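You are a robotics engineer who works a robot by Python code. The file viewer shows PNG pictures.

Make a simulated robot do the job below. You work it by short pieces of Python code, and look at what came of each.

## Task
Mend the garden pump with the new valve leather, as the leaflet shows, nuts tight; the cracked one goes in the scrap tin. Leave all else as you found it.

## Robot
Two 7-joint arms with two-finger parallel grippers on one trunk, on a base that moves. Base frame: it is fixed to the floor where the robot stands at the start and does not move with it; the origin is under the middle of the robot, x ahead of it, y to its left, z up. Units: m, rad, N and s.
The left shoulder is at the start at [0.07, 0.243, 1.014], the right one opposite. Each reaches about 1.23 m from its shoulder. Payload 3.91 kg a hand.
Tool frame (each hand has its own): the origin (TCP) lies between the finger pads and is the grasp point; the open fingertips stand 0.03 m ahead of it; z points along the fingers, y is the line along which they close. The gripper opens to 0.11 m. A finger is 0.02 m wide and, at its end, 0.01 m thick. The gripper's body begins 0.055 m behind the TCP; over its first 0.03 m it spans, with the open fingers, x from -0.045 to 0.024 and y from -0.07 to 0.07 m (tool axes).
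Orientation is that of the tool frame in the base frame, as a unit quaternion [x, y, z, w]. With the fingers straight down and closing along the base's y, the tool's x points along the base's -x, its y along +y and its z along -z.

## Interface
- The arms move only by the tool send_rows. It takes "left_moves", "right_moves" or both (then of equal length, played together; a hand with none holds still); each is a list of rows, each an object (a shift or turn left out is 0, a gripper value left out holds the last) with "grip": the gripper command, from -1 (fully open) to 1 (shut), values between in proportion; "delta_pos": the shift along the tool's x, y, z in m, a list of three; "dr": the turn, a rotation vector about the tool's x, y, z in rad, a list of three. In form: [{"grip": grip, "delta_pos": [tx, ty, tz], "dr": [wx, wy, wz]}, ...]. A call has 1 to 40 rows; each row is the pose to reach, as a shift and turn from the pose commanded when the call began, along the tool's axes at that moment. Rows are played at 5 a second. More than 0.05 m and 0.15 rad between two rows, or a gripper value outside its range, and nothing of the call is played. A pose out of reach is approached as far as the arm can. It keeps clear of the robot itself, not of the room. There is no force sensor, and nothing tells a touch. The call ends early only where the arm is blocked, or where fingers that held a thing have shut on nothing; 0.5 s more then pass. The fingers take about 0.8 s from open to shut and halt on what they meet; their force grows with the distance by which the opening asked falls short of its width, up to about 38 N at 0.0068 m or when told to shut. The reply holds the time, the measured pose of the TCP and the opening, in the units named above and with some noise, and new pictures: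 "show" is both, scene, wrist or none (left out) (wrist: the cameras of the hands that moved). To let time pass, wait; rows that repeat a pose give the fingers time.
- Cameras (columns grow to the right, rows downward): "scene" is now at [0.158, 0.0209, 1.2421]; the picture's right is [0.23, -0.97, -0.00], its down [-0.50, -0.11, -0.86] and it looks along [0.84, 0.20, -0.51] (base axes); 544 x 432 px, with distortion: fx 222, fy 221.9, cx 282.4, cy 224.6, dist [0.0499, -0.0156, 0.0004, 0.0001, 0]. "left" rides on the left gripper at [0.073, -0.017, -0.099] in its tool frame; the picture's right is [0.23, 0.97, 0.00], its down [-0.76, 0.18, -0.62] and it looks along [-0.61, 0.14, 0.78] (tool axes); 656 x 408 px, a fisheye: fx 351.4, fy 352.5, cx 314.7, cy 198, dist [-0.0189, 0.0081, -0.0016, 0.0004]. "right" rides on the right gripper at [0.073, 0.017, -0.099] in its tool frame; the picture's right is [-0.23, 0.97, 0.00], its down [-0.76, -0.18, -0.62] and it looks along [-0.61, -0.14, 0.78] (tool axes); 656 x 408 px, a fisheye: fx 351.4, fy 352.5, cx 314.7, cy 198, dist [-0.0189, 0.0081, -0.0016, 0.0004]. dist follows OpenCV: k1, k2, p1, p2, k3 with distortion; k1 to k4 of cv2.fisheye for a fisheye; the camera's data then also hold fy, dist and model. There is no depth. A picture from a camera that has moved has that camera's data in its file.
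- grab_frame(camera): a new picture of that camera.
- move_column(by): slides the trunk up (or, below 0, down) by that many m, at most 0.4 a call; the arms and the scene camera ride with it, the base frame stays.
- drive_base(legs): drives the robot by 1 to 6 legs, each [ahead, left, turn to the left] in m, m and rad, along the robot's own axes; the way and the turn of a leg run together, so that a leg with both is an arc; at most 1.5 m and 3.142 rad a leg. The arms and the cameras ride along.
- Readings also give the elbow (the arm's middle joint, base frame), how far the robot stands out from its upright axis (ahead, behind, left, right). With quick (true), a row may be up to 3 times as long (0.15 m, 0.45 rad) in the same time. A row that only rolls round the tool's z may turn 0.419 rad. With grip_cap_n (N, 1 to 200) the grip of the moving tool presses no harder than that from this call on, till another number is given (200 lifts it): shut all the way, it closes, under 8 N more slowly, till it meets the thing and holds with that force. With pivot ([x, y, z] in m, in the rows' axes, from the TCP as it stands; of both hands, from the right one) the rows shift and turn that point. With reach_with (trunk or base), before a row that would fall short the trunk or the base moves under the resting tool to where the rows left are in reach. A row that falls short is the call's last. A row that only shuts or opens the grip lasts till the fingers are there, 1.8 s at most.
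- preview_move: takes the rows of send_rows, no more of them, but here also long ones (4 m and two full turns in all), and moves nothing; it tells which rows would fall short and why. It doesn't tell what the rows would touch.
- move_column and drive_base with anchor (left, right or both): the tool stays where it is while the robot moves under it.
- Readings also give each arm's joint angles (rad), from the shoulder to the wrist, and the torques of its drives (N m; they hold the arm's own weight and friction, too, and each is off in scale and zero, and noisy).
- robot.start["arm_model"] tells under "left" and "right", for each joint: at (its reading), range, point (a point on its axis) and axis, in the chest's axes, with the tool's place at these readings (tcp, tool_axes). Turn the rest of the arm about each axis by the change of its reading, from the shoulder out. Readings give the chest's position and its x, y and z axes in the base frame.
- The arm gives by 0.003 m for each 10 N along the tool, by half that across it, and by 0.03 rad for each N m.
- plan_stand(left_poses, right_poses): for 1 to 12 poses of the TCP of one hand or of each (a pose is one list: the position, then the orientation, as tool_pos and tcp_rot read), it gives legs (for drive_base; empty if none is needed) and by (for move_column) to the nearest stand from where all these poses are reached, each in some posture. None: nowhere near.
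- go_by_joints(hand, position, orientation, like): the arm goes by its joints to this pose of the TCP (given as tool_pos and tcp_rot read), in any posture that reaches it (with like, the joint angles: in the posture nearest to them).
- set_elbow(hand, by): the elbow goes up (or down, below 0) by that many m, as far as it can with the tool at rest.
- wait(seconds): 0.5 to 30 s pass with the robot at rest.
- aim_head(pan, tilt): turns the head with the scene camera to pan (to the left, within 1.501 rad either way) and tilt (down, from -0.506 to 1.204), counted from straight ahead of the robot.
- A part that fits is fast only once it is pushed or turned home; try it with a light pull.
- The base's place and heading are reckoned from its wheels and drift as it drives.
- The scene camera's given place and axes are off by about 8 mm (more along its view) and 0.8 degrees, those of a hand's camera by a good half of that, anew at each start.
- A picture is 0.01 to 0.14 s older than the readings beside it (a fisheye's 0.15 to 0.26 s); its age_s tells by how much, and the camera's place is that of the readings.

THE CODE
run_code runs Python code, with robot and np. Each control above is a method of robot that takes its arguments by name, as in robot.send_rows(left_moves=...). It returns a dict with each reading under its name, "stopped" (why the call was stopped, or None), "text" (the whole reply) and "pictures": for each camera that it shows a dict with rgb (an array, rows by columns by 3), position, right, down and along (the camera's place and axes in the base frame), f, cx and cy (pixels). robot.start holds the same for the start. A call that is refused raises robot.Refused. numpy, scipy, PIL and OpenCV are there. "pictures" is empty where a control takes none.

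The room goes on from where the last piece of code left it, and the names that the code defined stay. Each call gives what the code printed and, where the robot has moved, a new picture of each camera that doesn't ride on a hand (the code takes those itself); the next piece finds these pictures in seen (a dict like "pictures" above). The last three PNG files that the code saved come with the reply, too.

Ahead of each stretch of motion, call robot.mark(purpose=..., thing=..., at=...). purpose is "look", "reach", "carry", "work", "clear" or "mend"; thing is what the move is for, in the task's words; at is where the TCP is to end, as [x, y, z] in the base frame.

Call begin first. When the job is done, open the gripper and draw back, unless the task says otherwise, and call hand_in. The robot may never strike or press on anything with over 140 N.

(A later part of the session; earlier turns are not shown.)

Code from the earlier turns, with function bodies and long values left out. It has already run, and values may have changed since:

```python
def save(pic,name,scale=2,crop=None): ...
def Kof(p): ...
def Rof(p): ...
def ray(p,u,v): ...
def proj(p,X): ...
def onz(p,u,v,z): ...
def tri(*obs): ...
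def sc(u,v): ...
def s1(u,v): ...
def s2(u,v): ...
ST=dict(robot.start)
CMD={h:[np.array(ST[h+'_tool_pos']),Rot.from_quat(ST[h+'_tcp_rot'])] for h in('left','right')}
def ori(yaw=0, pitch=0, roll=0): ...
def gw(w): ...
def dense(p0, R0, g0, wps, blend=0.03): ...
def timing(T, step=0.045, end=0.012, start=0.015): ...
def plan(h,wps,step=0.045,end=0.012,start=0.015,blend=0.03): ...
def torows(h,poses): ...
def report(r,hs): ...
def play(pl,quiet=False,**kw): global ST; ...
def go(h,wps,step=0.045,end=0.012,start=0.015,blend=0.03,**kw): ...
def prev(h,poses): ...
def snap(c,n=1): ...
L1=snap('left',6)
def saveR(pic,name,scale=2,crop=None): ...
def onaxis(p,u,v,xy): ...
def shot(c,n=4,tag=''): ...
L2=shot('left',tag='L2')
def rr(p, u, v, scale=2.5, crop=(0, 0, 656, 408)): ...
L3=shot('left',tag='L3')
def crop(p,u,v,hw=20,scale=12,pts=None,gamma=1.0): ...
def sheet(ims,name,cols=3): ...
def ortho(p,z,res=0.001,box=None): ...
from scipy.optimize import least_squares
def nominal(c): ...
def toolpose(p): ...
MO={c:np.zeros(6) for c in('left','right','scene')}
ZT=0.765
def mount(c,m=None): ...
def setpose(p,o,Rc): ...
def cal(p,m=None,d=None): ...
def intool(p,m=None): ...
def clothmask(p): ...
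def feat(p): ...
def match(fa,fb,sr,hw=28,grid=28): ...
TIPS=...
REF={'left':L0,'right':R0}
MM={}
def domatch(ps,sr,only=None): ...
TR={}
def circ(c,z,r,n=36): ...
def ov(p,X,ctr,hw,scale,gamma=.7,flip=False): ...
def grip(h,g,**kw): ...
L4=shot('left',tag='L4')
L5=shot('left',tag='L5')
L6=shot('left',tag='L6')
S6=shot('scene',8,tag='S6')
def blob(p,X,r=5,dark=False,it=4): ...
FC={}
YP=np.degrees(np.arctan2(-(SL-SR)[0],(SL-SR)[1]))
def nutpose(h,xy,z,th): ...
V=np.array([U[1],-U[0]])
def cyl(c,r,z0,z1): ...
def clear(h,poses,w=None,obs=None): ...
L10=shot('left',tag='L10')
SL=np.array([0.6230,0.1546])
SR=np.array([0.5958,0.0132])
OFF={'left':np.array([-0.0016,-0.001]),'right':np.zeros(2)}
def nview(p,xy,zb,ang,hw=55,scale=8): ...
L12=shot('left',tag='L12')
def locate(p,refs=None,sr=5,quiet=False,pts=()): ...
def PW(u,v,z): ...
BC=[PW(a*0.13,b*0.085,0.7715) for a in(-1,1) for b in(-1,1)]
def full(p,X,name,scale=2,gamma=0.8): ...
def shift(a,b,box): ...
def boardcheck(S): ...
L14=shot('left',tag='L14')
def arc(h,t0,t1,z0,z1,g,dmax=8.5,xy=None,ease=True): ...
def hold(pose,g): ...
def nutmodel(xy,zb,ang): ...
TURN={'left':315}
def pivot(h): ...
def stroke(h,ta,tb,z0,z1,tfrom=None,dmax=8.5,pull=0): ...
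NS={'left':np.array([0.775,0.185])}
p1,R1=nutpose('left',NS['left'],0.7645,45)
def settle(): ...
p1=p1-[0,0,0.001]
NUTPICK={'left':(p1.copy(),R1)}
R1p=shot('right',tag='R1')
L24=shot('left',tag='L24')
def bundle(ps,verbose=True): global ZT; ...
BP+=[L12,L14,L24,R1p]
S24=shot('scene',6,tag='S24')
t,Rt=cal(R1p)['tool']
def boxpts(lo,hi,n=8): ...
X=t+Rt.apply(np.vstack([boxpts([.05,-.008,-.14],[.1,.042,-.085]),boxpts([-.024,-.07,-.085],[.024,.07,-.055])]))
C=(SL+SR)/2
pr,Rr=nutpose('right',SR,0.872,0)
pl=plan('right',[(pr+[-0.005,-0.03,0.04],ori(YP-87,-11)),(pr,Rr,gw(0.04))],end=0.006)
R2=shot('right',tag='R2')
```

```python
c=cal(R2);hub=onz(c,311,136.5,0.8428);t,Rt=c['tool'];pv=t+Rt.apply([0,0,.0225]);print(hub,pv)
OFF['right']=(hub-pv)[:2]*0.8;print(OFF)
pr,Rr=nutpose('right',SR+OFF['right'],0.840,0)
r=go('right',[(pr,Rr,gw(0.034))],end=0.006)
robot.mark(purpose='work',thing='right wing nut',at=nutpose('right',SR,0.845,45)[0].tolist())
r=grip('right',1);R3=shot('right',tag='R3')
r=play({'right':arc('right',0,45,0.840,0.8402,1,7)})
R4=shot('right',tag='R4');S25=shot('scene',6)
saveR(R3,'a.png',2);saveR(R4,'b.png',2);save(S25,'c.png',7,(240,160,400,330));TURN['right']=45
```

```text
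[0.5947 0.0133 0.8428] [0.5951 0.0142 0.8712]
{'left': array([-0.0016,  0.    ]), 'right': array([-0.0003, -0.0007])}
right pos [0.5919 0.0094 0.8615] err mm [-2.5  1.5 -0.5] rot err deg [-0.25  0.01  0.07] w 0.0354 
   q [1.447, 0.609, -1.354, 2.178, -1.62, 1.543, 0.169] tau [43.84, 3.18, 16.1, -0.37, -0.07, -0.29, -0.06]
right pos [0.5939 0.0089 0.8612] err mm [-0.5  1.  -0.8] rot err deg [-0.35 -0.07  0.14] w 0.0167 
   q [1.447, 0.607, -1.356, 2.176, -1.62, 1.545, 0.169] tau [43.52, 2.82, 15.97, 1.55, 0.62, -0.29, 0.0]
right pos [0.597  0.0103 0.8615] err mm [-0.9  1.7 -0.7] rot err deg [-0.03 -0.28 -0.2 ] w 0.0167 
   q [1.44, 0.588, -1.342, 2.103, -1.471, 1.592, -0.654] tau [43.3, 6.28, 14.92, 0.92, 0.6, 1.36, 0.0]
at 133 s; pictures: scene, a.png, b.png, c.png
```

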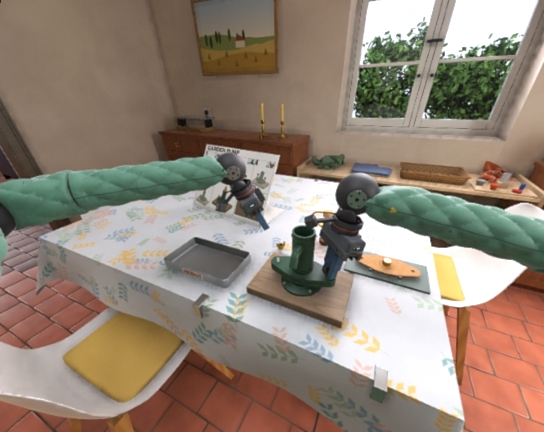

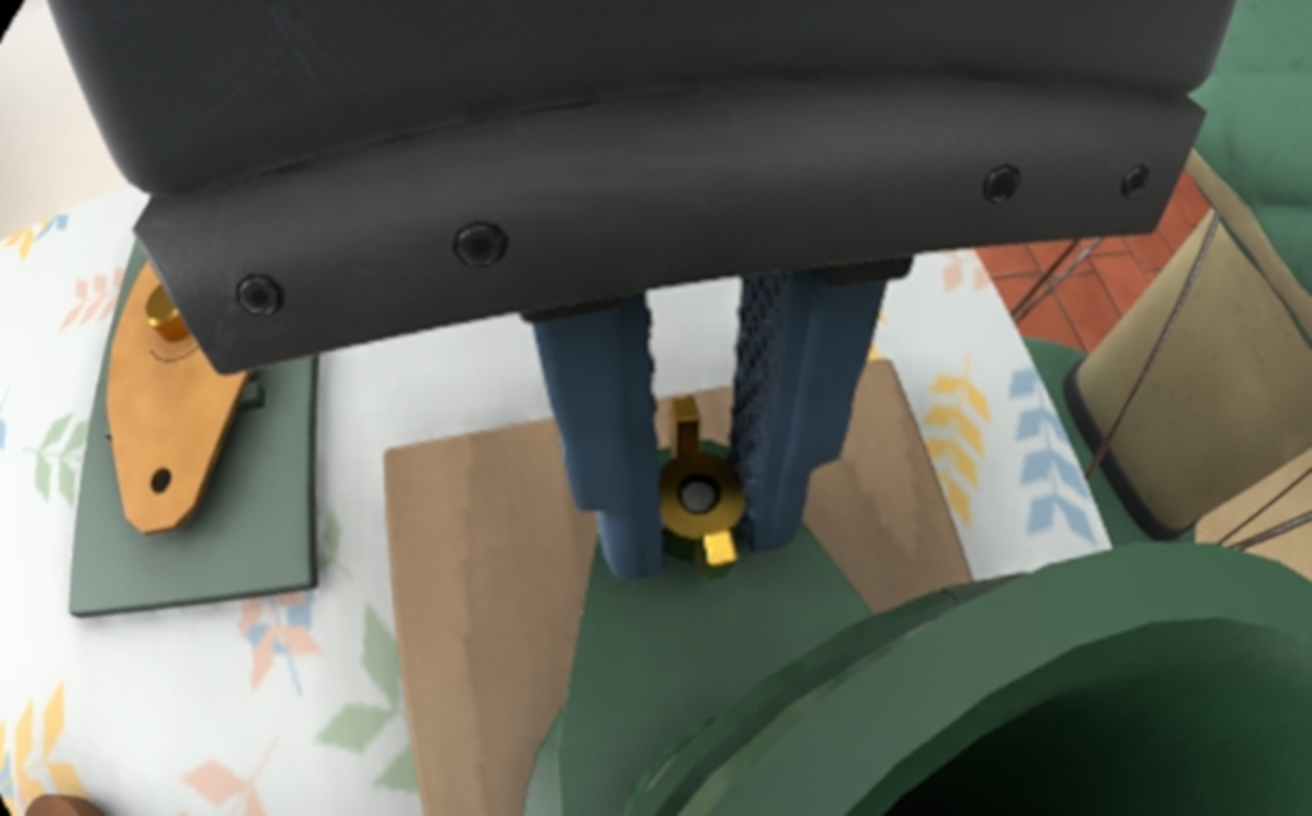

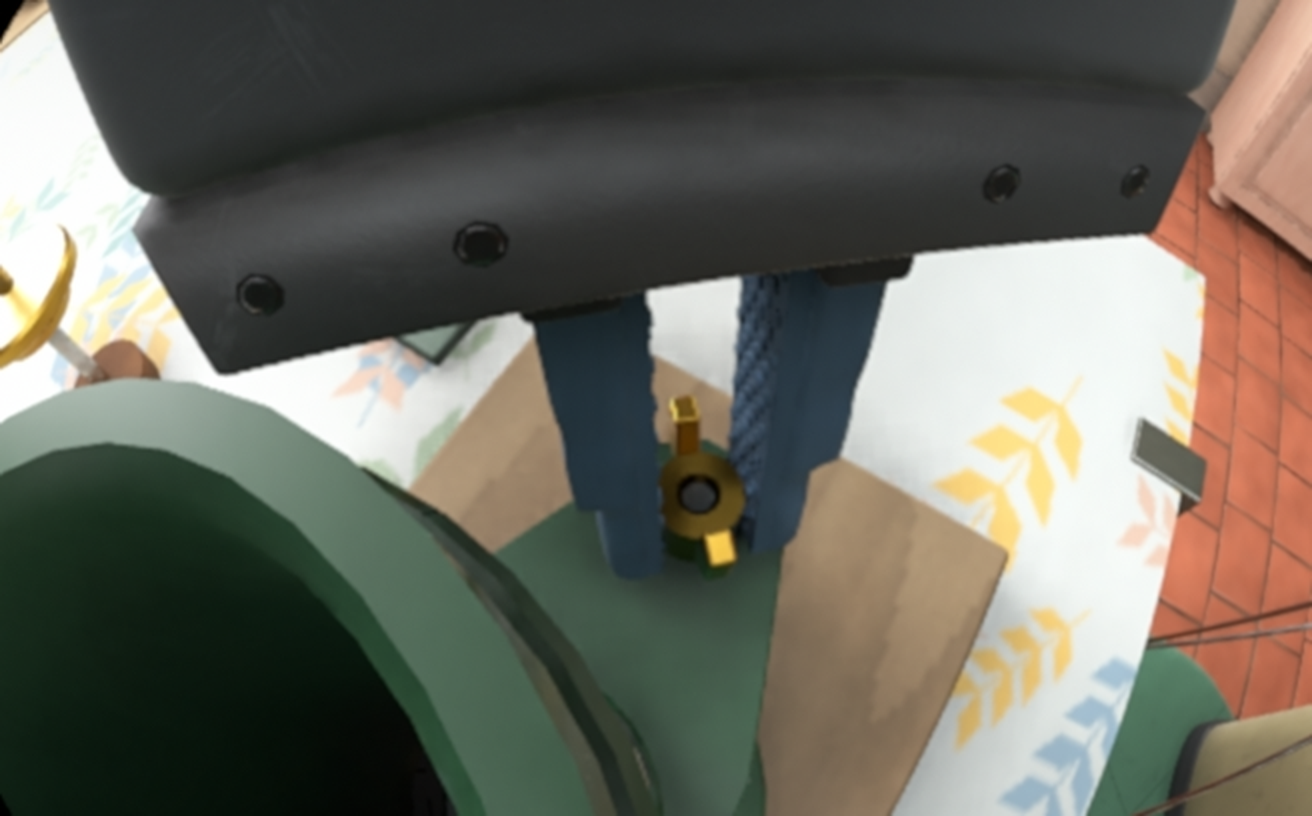

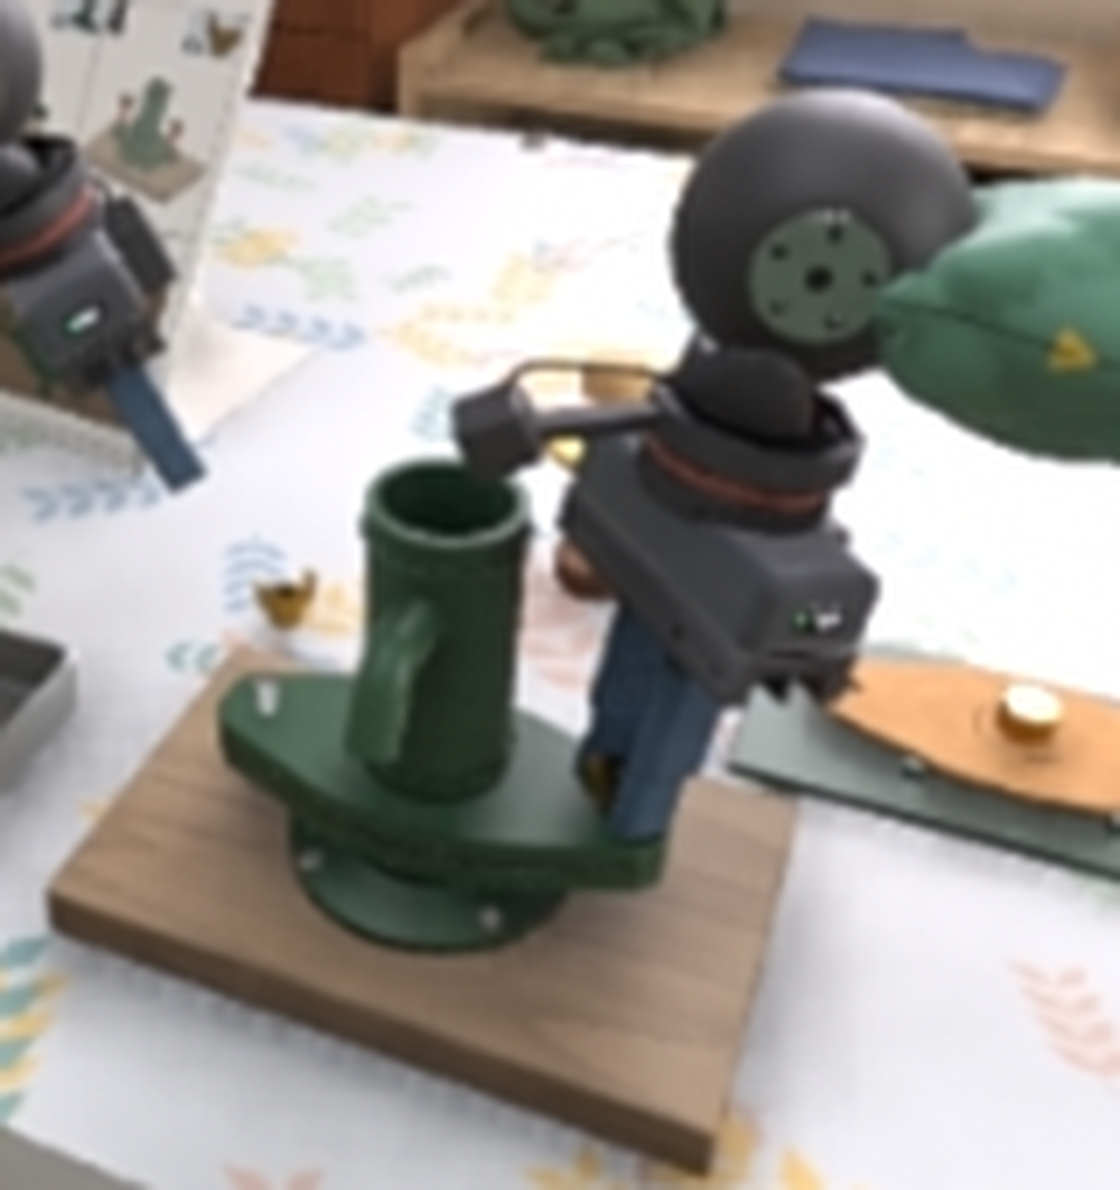

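```python
zs=onaxis(cal(S6),300,245.5,C-V*0.028)[2];print('spout top',zs)
RS=[]
if zs<0.925:
  for k in range(3):
    z0=0.840+TURN['right']/360*0.00125
    r,rise=stroke('right',-45,45,z0,z0+0.0004);TURN['right']+=90
    p=shot('right',tag='Ru%d'%TURN['right']);RS.append(p)
    if r['stopped'] or abs(r['w0']-r['right_width'])>0.0005: break
print(TURN)
sheet([crop(p,305,160,60,5,gamma=.6)[::-1,::-1] for p in RS],'a.png',3)
```

```text
spout top 0.9165517249396814
w 0.0324 0.0324 rise mm 0.7 err [-0.5  0.1 -0.2] rot [-0.3  -0.25 -0.44] tau [42.75, 2.0, 15.93, 3.51, 1.53, 0.23, 0.04]
w 0.017 0.017 rise mm 0.9 err [ 0.5 -0.2  0. ] rot [-0.02 -0.29 -0.04] tau [43.36, 1.82, 15.61, 3.46, 1.43, 0.22, -0.07]
w 0.0324 0.0324 rise mm 1.1 err [ 1.1 -0.1 -0.5] rot [-0.28 -0.29 -0.03] tau [44.95, 1.63, 17.46, 1.96, 1.02, -0.24, 0.09]
{'left': 1125, 'right': 315}
at 154 s; pictures: scene, a.png
```

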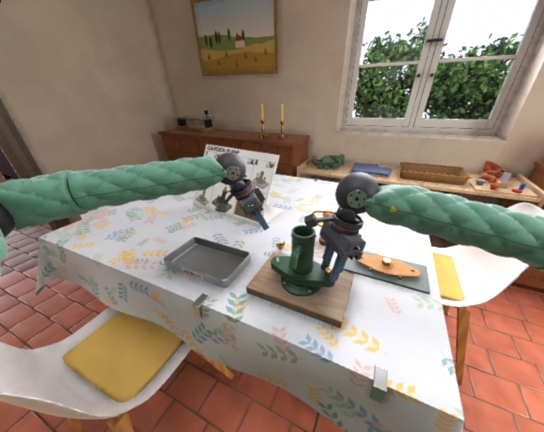

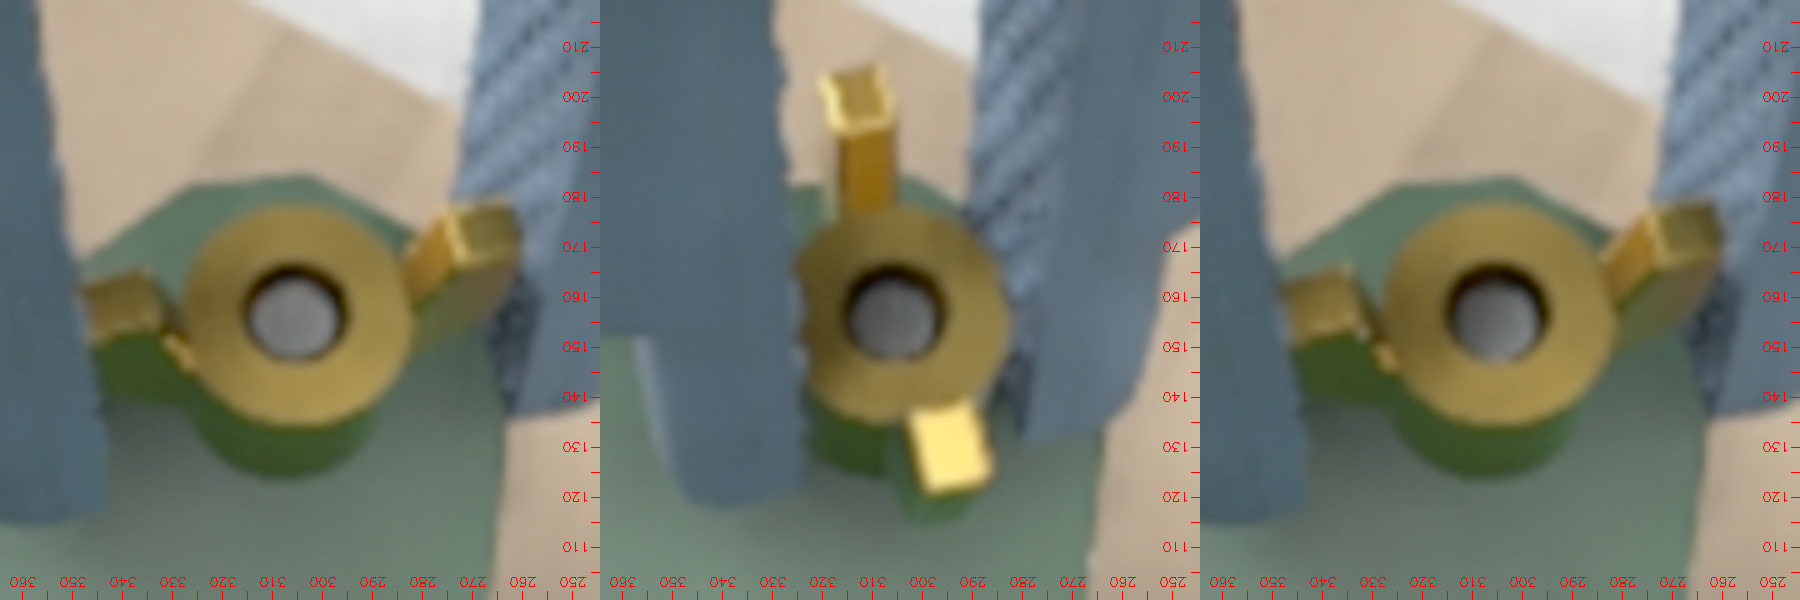

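```python
RS=[]
while TURN['right']<1100:
    z0=0.840+TURN['right']/360*0.00125
    r,rise=stroke('right',-45,45,z0,z0+0.0004,pull=0.004 if TURN['right']>1000 else 0);TURN['right']+=90
    p=shot('right',2,tag='Ru%d'%TURN['right']);RS.append(p)
    if r['stopped'] or abs(r['w0']-r['right_width'])>0.0005: break
print(TURN)
sheet([crop(p,305,160,60,4,gamma=.6)[::-1,::-1] for p in RS],'a.png',3)
```

```text
w 0.017 0.017 rise mm -0.2 err [0.2 1.6 0.2] rot [-0.07 -0.14 -0.03] tau [42.46, 4.5, 14.44, 2.92, 1.23, 1.04, -0.03]
w 0.0325 0.0325 rise mm -0.6 err [ 1.1  1.5 -0.8] rot [-0.18 -0.33 -0.19] tau [42.77, 2.22, 15.56, 3.23, 1.57, 0.29, -0.07]
w 0.0167 0.0167 rise mm 1.6 err [ 0.8 -0.1 -0.4] rot [-0.13 -0.23 -0.19] tau [43.22, 2.11, 15.35, 3.83, 1.54, 0.11, -0.07]
w 0.0324 0.0324 rise mm -0.5 err [ 0.6  0.2 -1.6] rot [-0.24 -0.18 -0.12] tau [44.2, 1.97, 16.47, 3.74, 1.49, 0.24, -0.04]
w 0.0167 0.0167 rise mm 0.4 err [ 1.3  0.4 -1.5] rot [-0.06 -0.15  0.07] tau [43.39, 2.1, 16.37, 3.64, 1.49, 0.01, -0.01]
w 0.0322 0.0322 rise mm 0.7 err [ 0.6  0.7 -1. ] rot [-0.02 -0.29 -0.04] tau [43.93, 2.12, 16.29, 1.37, 0.81, -0.06, 0.04]
w 0.0168 0.0168 rise mm 1.0 err [-0.5  0.7 -0.3] rot [-0.09 -0.37 -0.3 ] tau [43.67, 4.6, 15.68, 3.41, 1.55, 1.1, -0.03]
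w 0.0325 0.0325 rise mm 1.3 err [ 0.1  0.6 -0.7] rot [-0.07 -0.14 -0.03] tau [43.43, 2.36, 15.95, 3.34, 1.54, 0.38, 0.06]
w 0.017 0.017 rise mm 6.2 err [-1.2  0.6  0.3] rot [-0.06 -0.42  0.21] tau [44.21, 3.29, 16.52, 1.03, 0.71, 0.21, -0.02]
{'left': 1125, 'right': 1125}
at 216 s; pictures: scene, a.png
```

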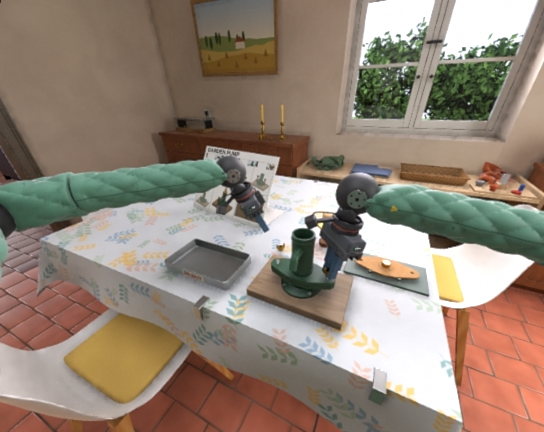

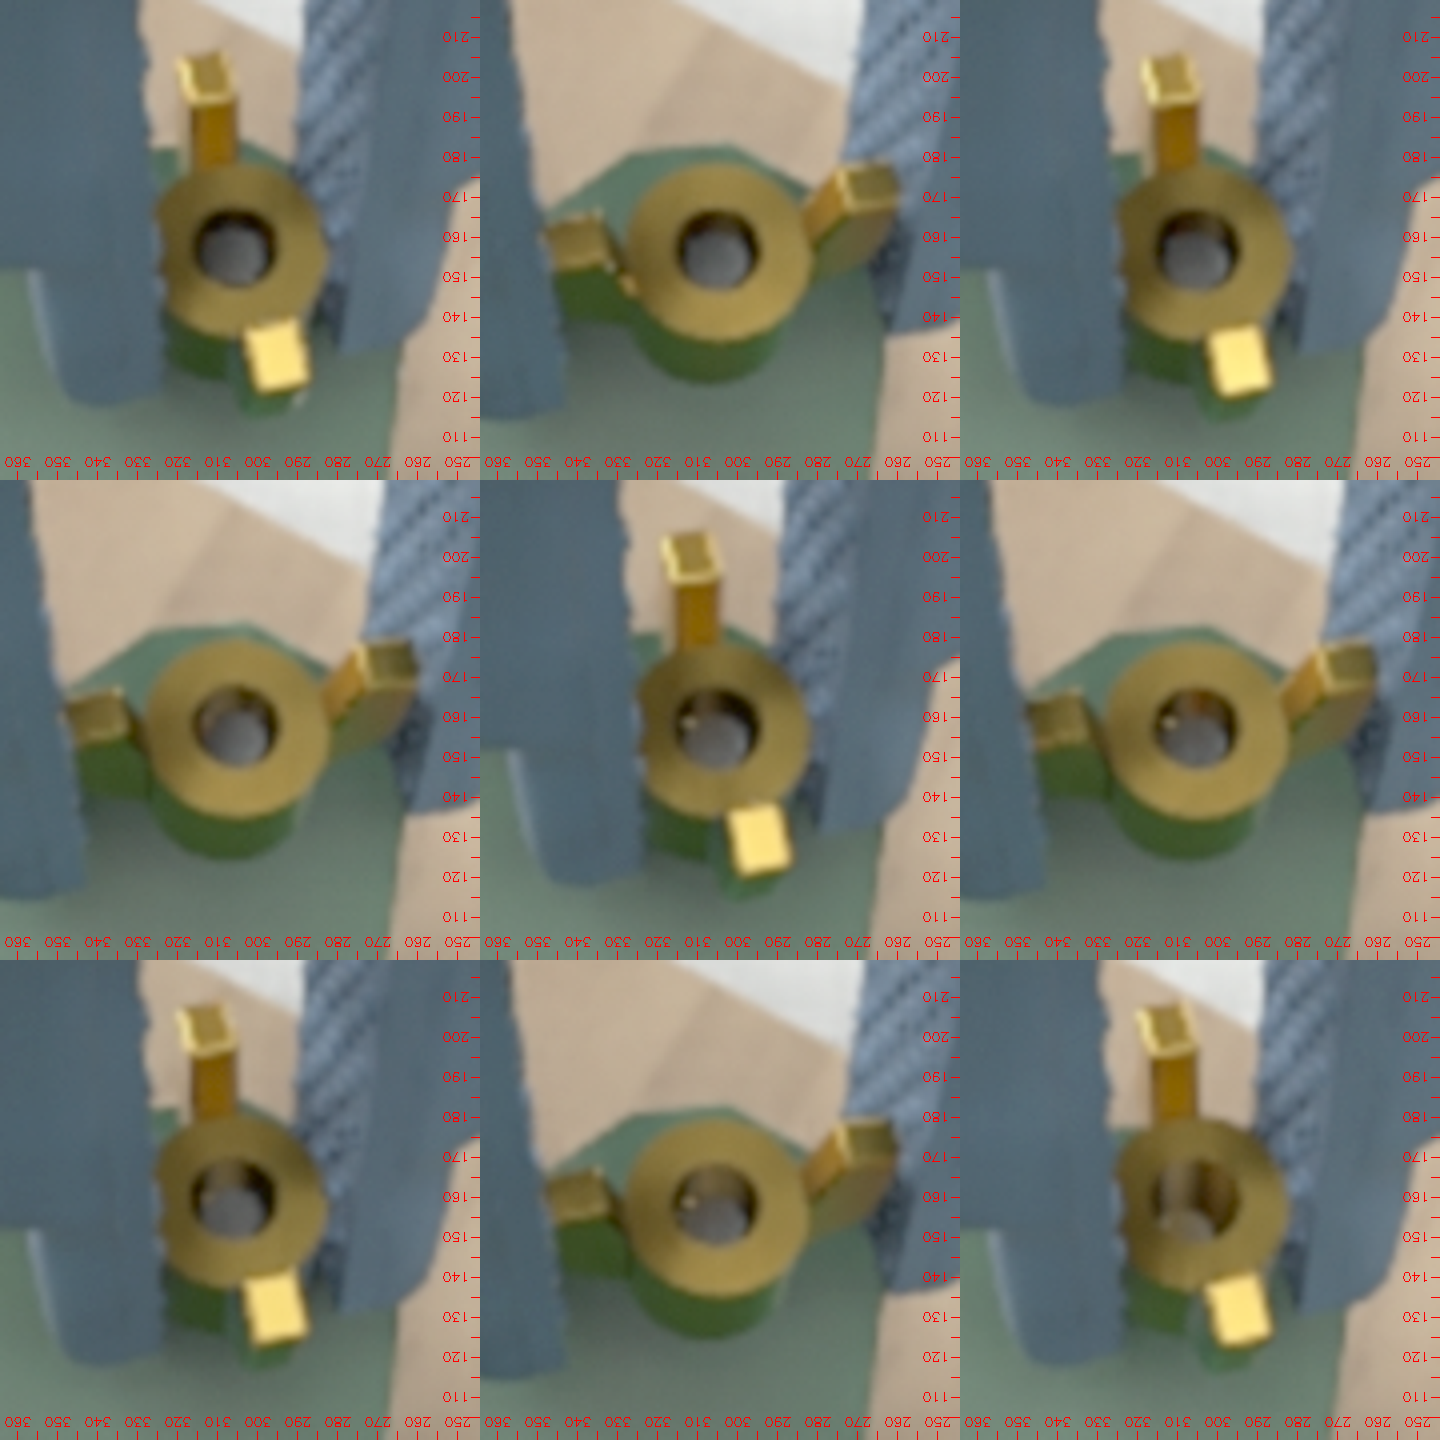

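```python
print(ST['chest position'],ST['trunk travel left (down, up)']);report(ST,['left','right'])
S26=shot('scene',6,tag='S26');print(S26['position'])
X=np.vstack([BC,circ(C,0.941,0.027),[[*SL,0.841]]])
sheet([ov(S26,X,[*C,0.85],65,8)],'a.png',1)
```

```text
[0.0096, 0.0013, 1.0206] [-0.464, 0.476]
left pos [0.7549 0.2487 0.8787] err mm [-0.1  3.7 -1.3] rot err deg [ 0.02 -0.05 -0.  ] w 0.036 
   q [1.637, 1.04, -1.576, 1.976, 1.632, -1.18, -0.042] tau [36.72, -3.55, 17.72, 0.02, 0.54, -0.44, -0.64]
right pos [0.5967 0.0092 0.8703] err mm [-1.2  0.6  0.3] rot err deg [-0.06 -0.42  0.21] w 0.017 
   q [1.489, 0.597, -1.395, 2.105, -1.45, 1.55, -0.663] tau [44.21, 3.29, 16.52, 1.03, 0.71, 0.21, -0.02]
[0.1589 0.0254 1.2489]
at 216 s; pictures: a.png
```

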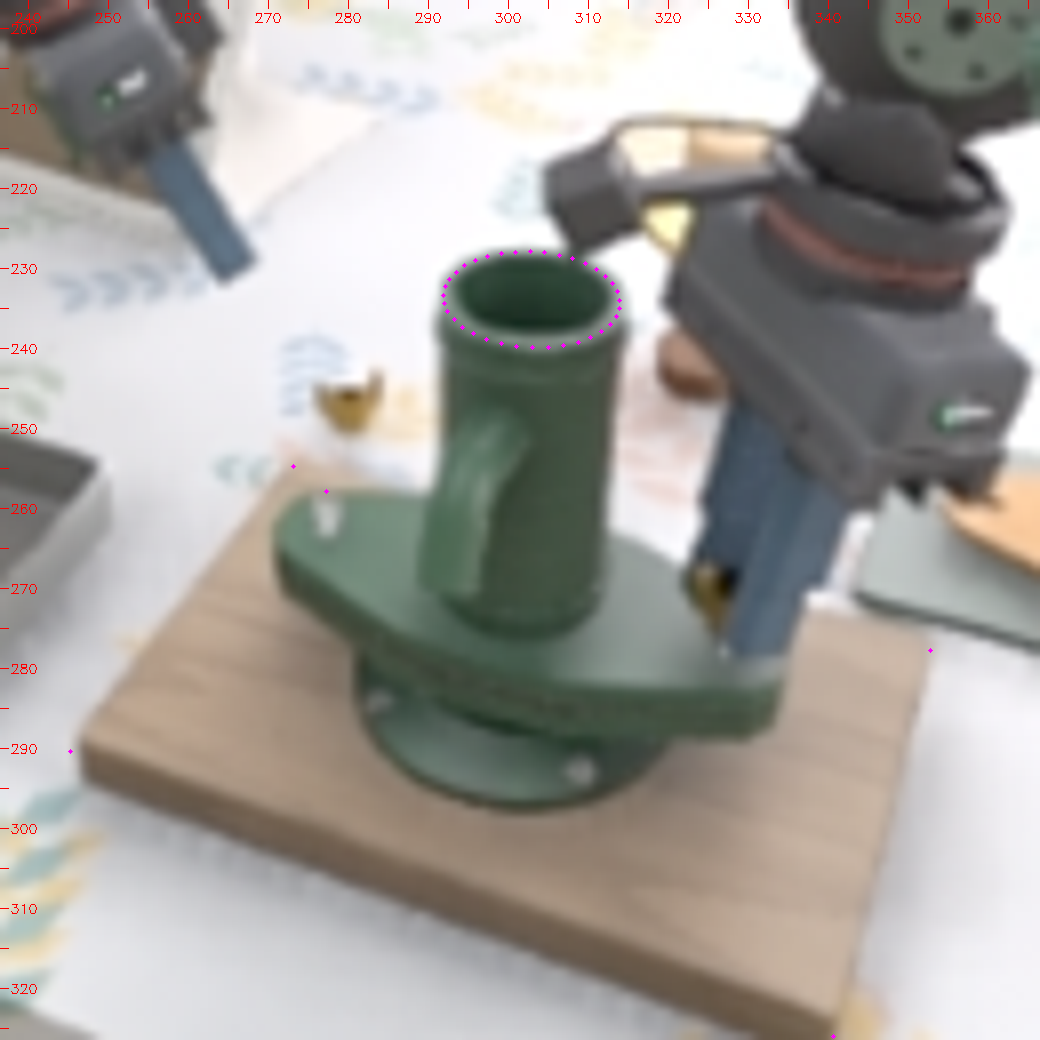

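```python
NS['right']=np.array([0.57,-0.125])
pr,Rr=nutpose('right',NS['right'],0.7648,45);NUTPICK['right']=(pr.copy(),Rr)
robot.mark(purpose='carry',thing='right wing nut',at=pr.tolist())
p0=CMD['right'][0].copy()
pl=plan('right',[(p0+[0,0,0.035],),(pr+[0,0.01,0.09],),(pr+[0,0,0.03],),(pr,)],start=0.005,end=0.004,blend=0.02);clear('right',pl)
r=play({'right':pl});settle()
R5=shot('right',tag='R5');locate(R5);saveR(R5,'a.png',2);save(shot('scene'),'b.png',8,(320,250,440,350))
```

```text
{'barrel': (0.0147, 'body', 1), 'spout': (0.0506, 'cam', 0), 'plunger': (0.1494, 'body', 0)}
right pos [ 0.5709 -0.1285  0.7859] err mm [-1.7  0.4 -0.9] rot err deg [-0.07 -0.14 -0.03] w 0.017 
   q [1.372, 0.885, -1.433, 2.238, -1.538, 1.492, -0.829] tau [38.79, 5.88, 15.59, 1.16, 0.11, -0.14, 0.04]
R5 n 0 med px -1.00 tool [ 0.5702 -0.128   0.7857] vs cmd mm [-2.4  0.9 -1.1] deg [-0.12 -0.09  0.03] | meas-cmd [-1.7  0.4 -0.9] cam-cmd [-3.1  1.5 -1.3]
at 220 s; pictures: scene, a.png, b.png
```

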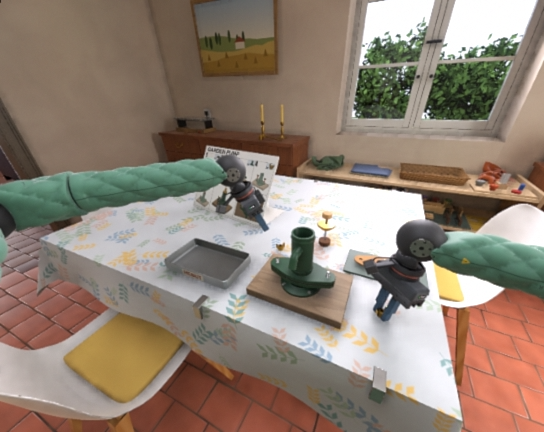

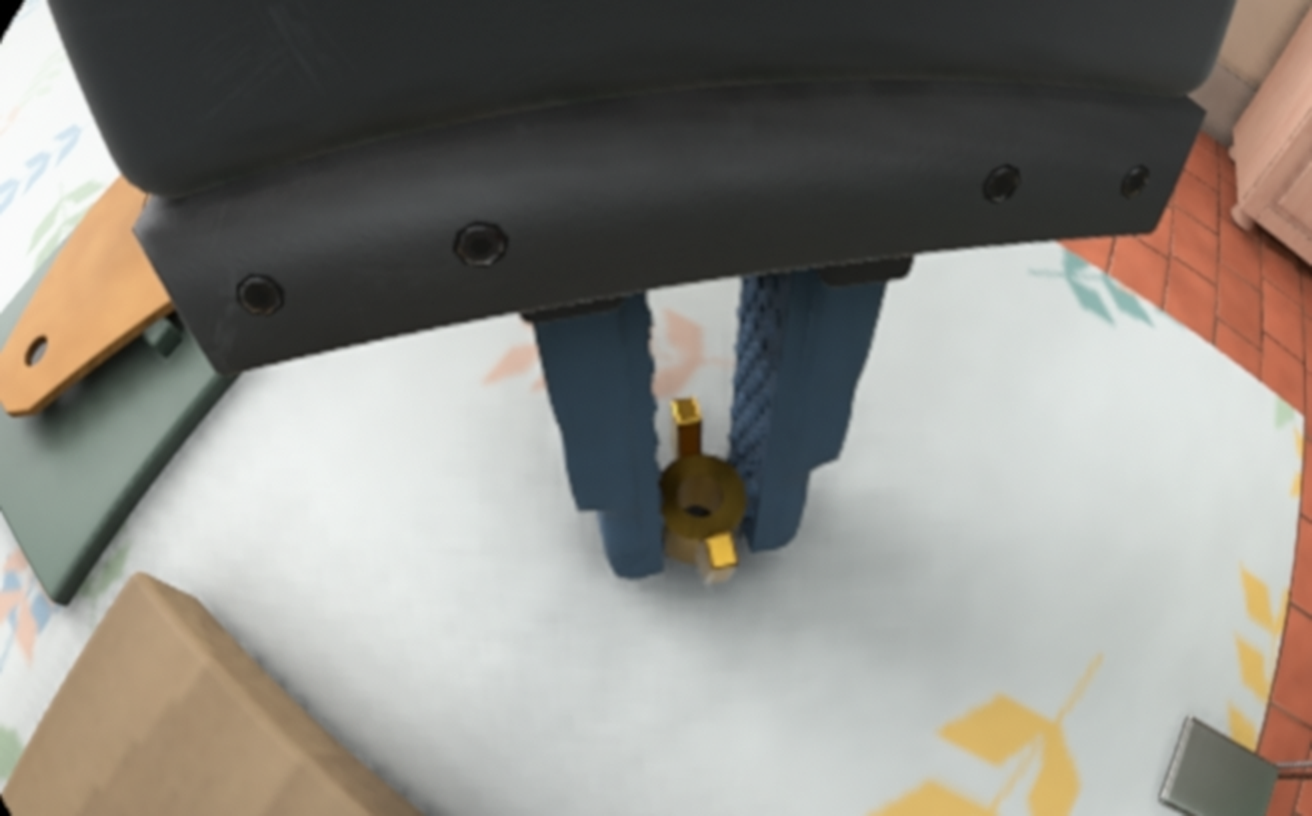

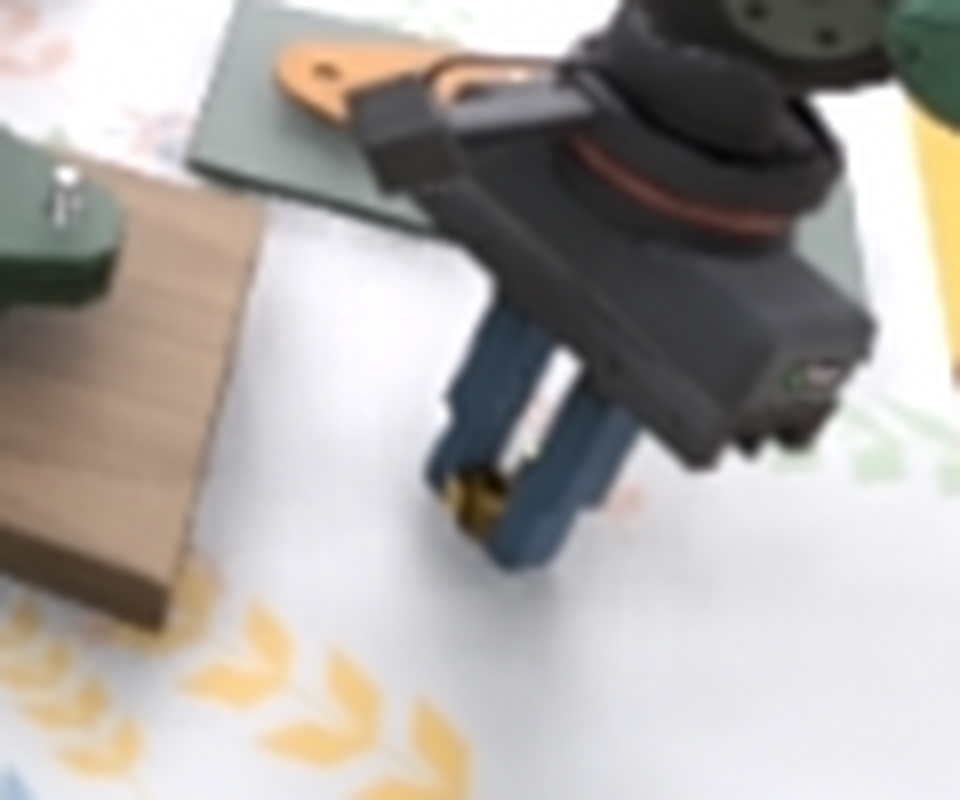

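```python
robot.mark(purpose='clear',thing='right wing nut',at=(pr+[0,0,0.045]).tolist())
pr=pr-[0,0,0.0007];NUTPICK['right']=(pr.copy(),Rr)
r=play({'right':[(pr,Rr,1),(pr,Rr,gw(0.036))]});R6=shot('right',tag='R6')
RB=ori(YP);PB=np.r_[C+[0.0008,-0.0006],0.935]
robot.mark(purpose='reach',thing='pump barrel',at=PB.tolist())
pl=plan('right',[(pr+[0,0,0.05],),([0.585,-0.04,0.99],ori(-25,-4),gw(0.07)),(PB+[0,0,0.06],RB,gw(0.082))],blend=0.05,end=0.008);clear('right',pl);prev('right',pl)
r=play({'right':pl});settle()
R7=shot('right',tag='R7');locate(R7)
full(R7,np.vstack([circ(C,0.941,0.027),[[*SL,0.841],[*SR,0.841]],nutmodel(NS['right'],ZT+.001,45)]),'a.png');saveR(R6,'b.png',1)
```

```text
right pos [ 0.5708 -0.1283  0.7859] err mm [-1.8  0.6 -0.2] rot err deg [-0.17 -0.09 -0.02] w 0.036 
   q [1.372, 0.885, -1.433, 2.238, -1.536, 1.494, -0.829] tau [38.54, 5.93, 15.5, 0.75, 0.16, -0.09, -0.04]
{'barrel': (0.0199, 't1', 7), 'spout': (0.0438, 't1', 8), 'plunger': (0.2075, 'body', 3)}
every row is in reach
right pos [0.6066 0.0849 0.994 ] err mm [-3.4  1.7 -1. ] rot err deg [-0.12 -0.1  -0.18] w 0.0816 
   q [1.721, 0.382, -1.391, 1.963, -1.361, 1.733, -1.339] tau [47.09, 3.48, 17.09, -3.88, -0.07, -0.03, 0.01]
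R7 n 166 med px 0.04 tool [0.6065 0.0843 0.9932] vs cmd mm [-3.5  1.1 -1.8] deg [-0.07 -0.27 -0.14] | meas-cmd [-3.5  1.5 -1. ] cam-cmd [-4.6  1.4 -3.5]
at 224 s; pictures: scene, a.png, b.png
```

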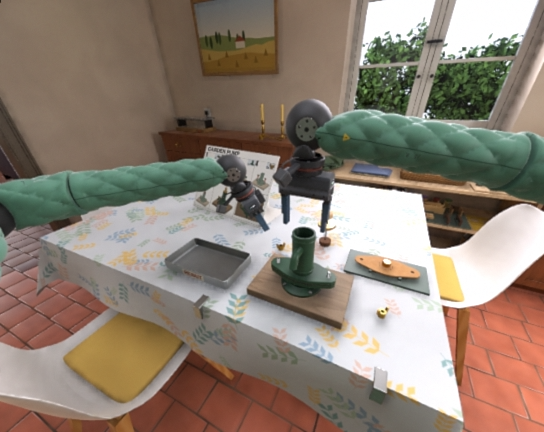

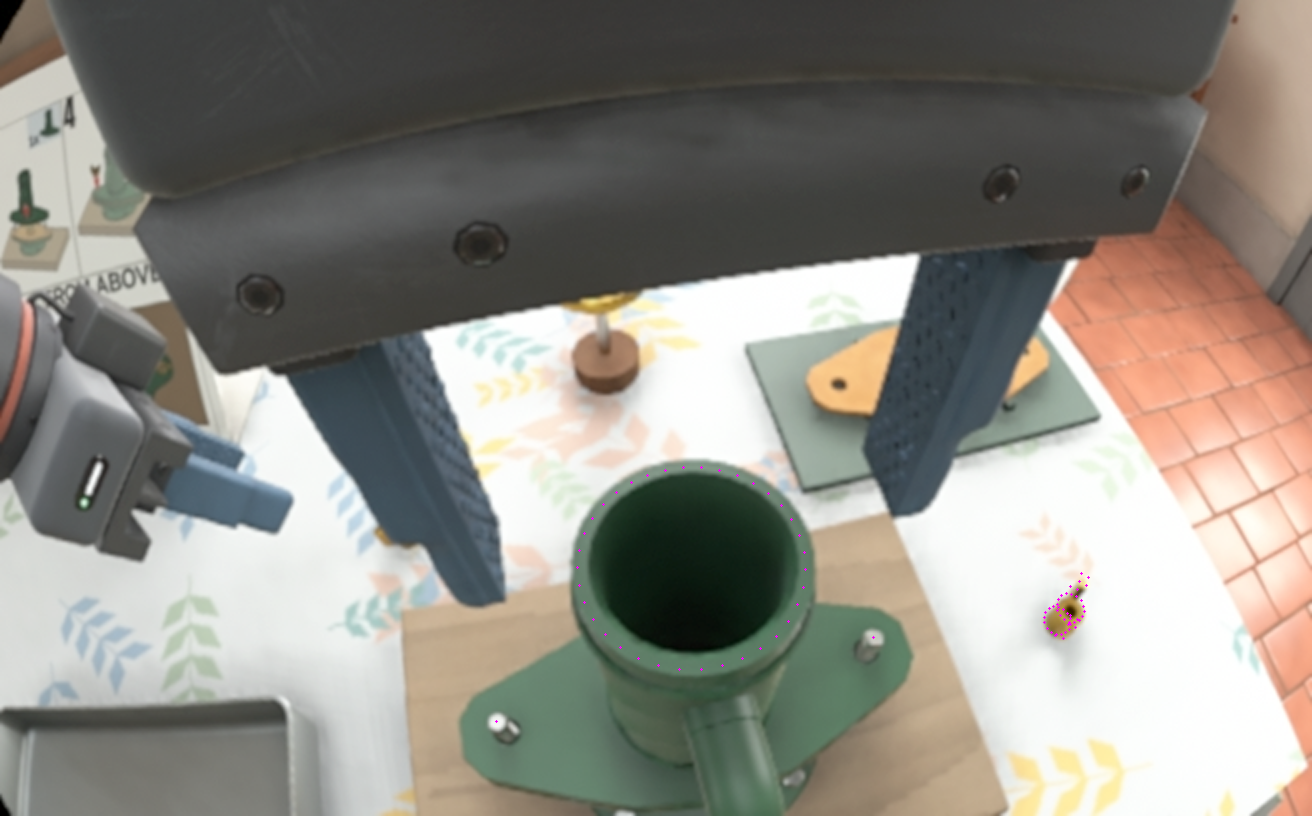

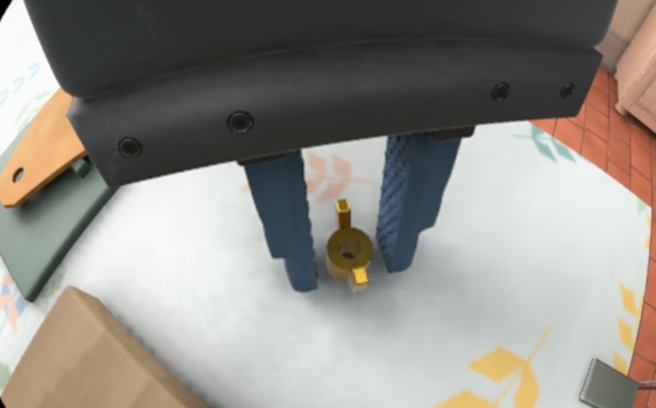

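```python
PB=PB+[0.002,-0.0004,0]
r=go('right',[(PB,RB,gw(0.075))],end=0.008)
r=grip('right',1);R8=shot('right',tag='R8');locate(R8)
robot.mark(purpose='carry',thing='pump barrel',at=[0.52,-0.33,1.0])
r=go('right',[(PB+[0,0,0.05],)],start=0.004,step=0.015,end=0.008)
R9=shot('right',tag='R9');locate(R9);S27=shot('scene',6)
saveR(R8,'a.png');saveR(R9,'b.png');save(S27,'c.png',8,(240,180,360,330))
```

```text
right pos [0.6097 0.0849 0.9342] err mm [-2.3  2.1 -0.8] rot err deg [-0.26 -0.32  0.06] w 0.0754 
   q [1.656, 0.389, -1.438, 1.986, -1.443, 1.691, -1.344] tau [47.7, 3.32, 17.21, -2.6, 0.06, 0.08, 0.0]
right pos [0.6097 0.0845 0.9343] err mm [-2.3  1.7 -0.7] rot err deg [-0.15 -0.33  0.06] w 0.058 
   q [1.663, 0.391, -1.445, 1.988, -1.44, 1.682, -1.344] tau [47.18, 0.57, 16.77, -1.72, 0.45, -0.02, 0.04]
R8 n 59 med px 0.05 tool [0.6102 0.0839 0.9337] vs cmd mm [-1.8  1.  -1.3] deg [-0.14 -0.22  0.08] | meas-cmd [-2.3  1.7 -0.7] cam-cmd [-2.9  0.8 -2.3]
right pos [0.61   0.0837 0.9822] err mm [-2.   0.9 -2.8] rot err deg [-0.27 -0.43  0.06] w 0.0579 
   q [1.71, 0.384, -1.4, 1.963, -1.379, 1.728, -1.349] tau [53.03, 3.65, 23.38, -4.92, 0.03, -0.08, 0.02]
R9 n 59 med px 0.04 tool [0.6101 0.0834 0.981 ] vs cmd mm [-1.8  0.5 -4. ] deg [-0.34 -0.3   0.12] | meas-cmd [-2.   0.9 -2.8] cam-cmd [-2.3  2.3 -4.3]
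at 228 s; pictures: scene, a.png, b.png, c.png
```

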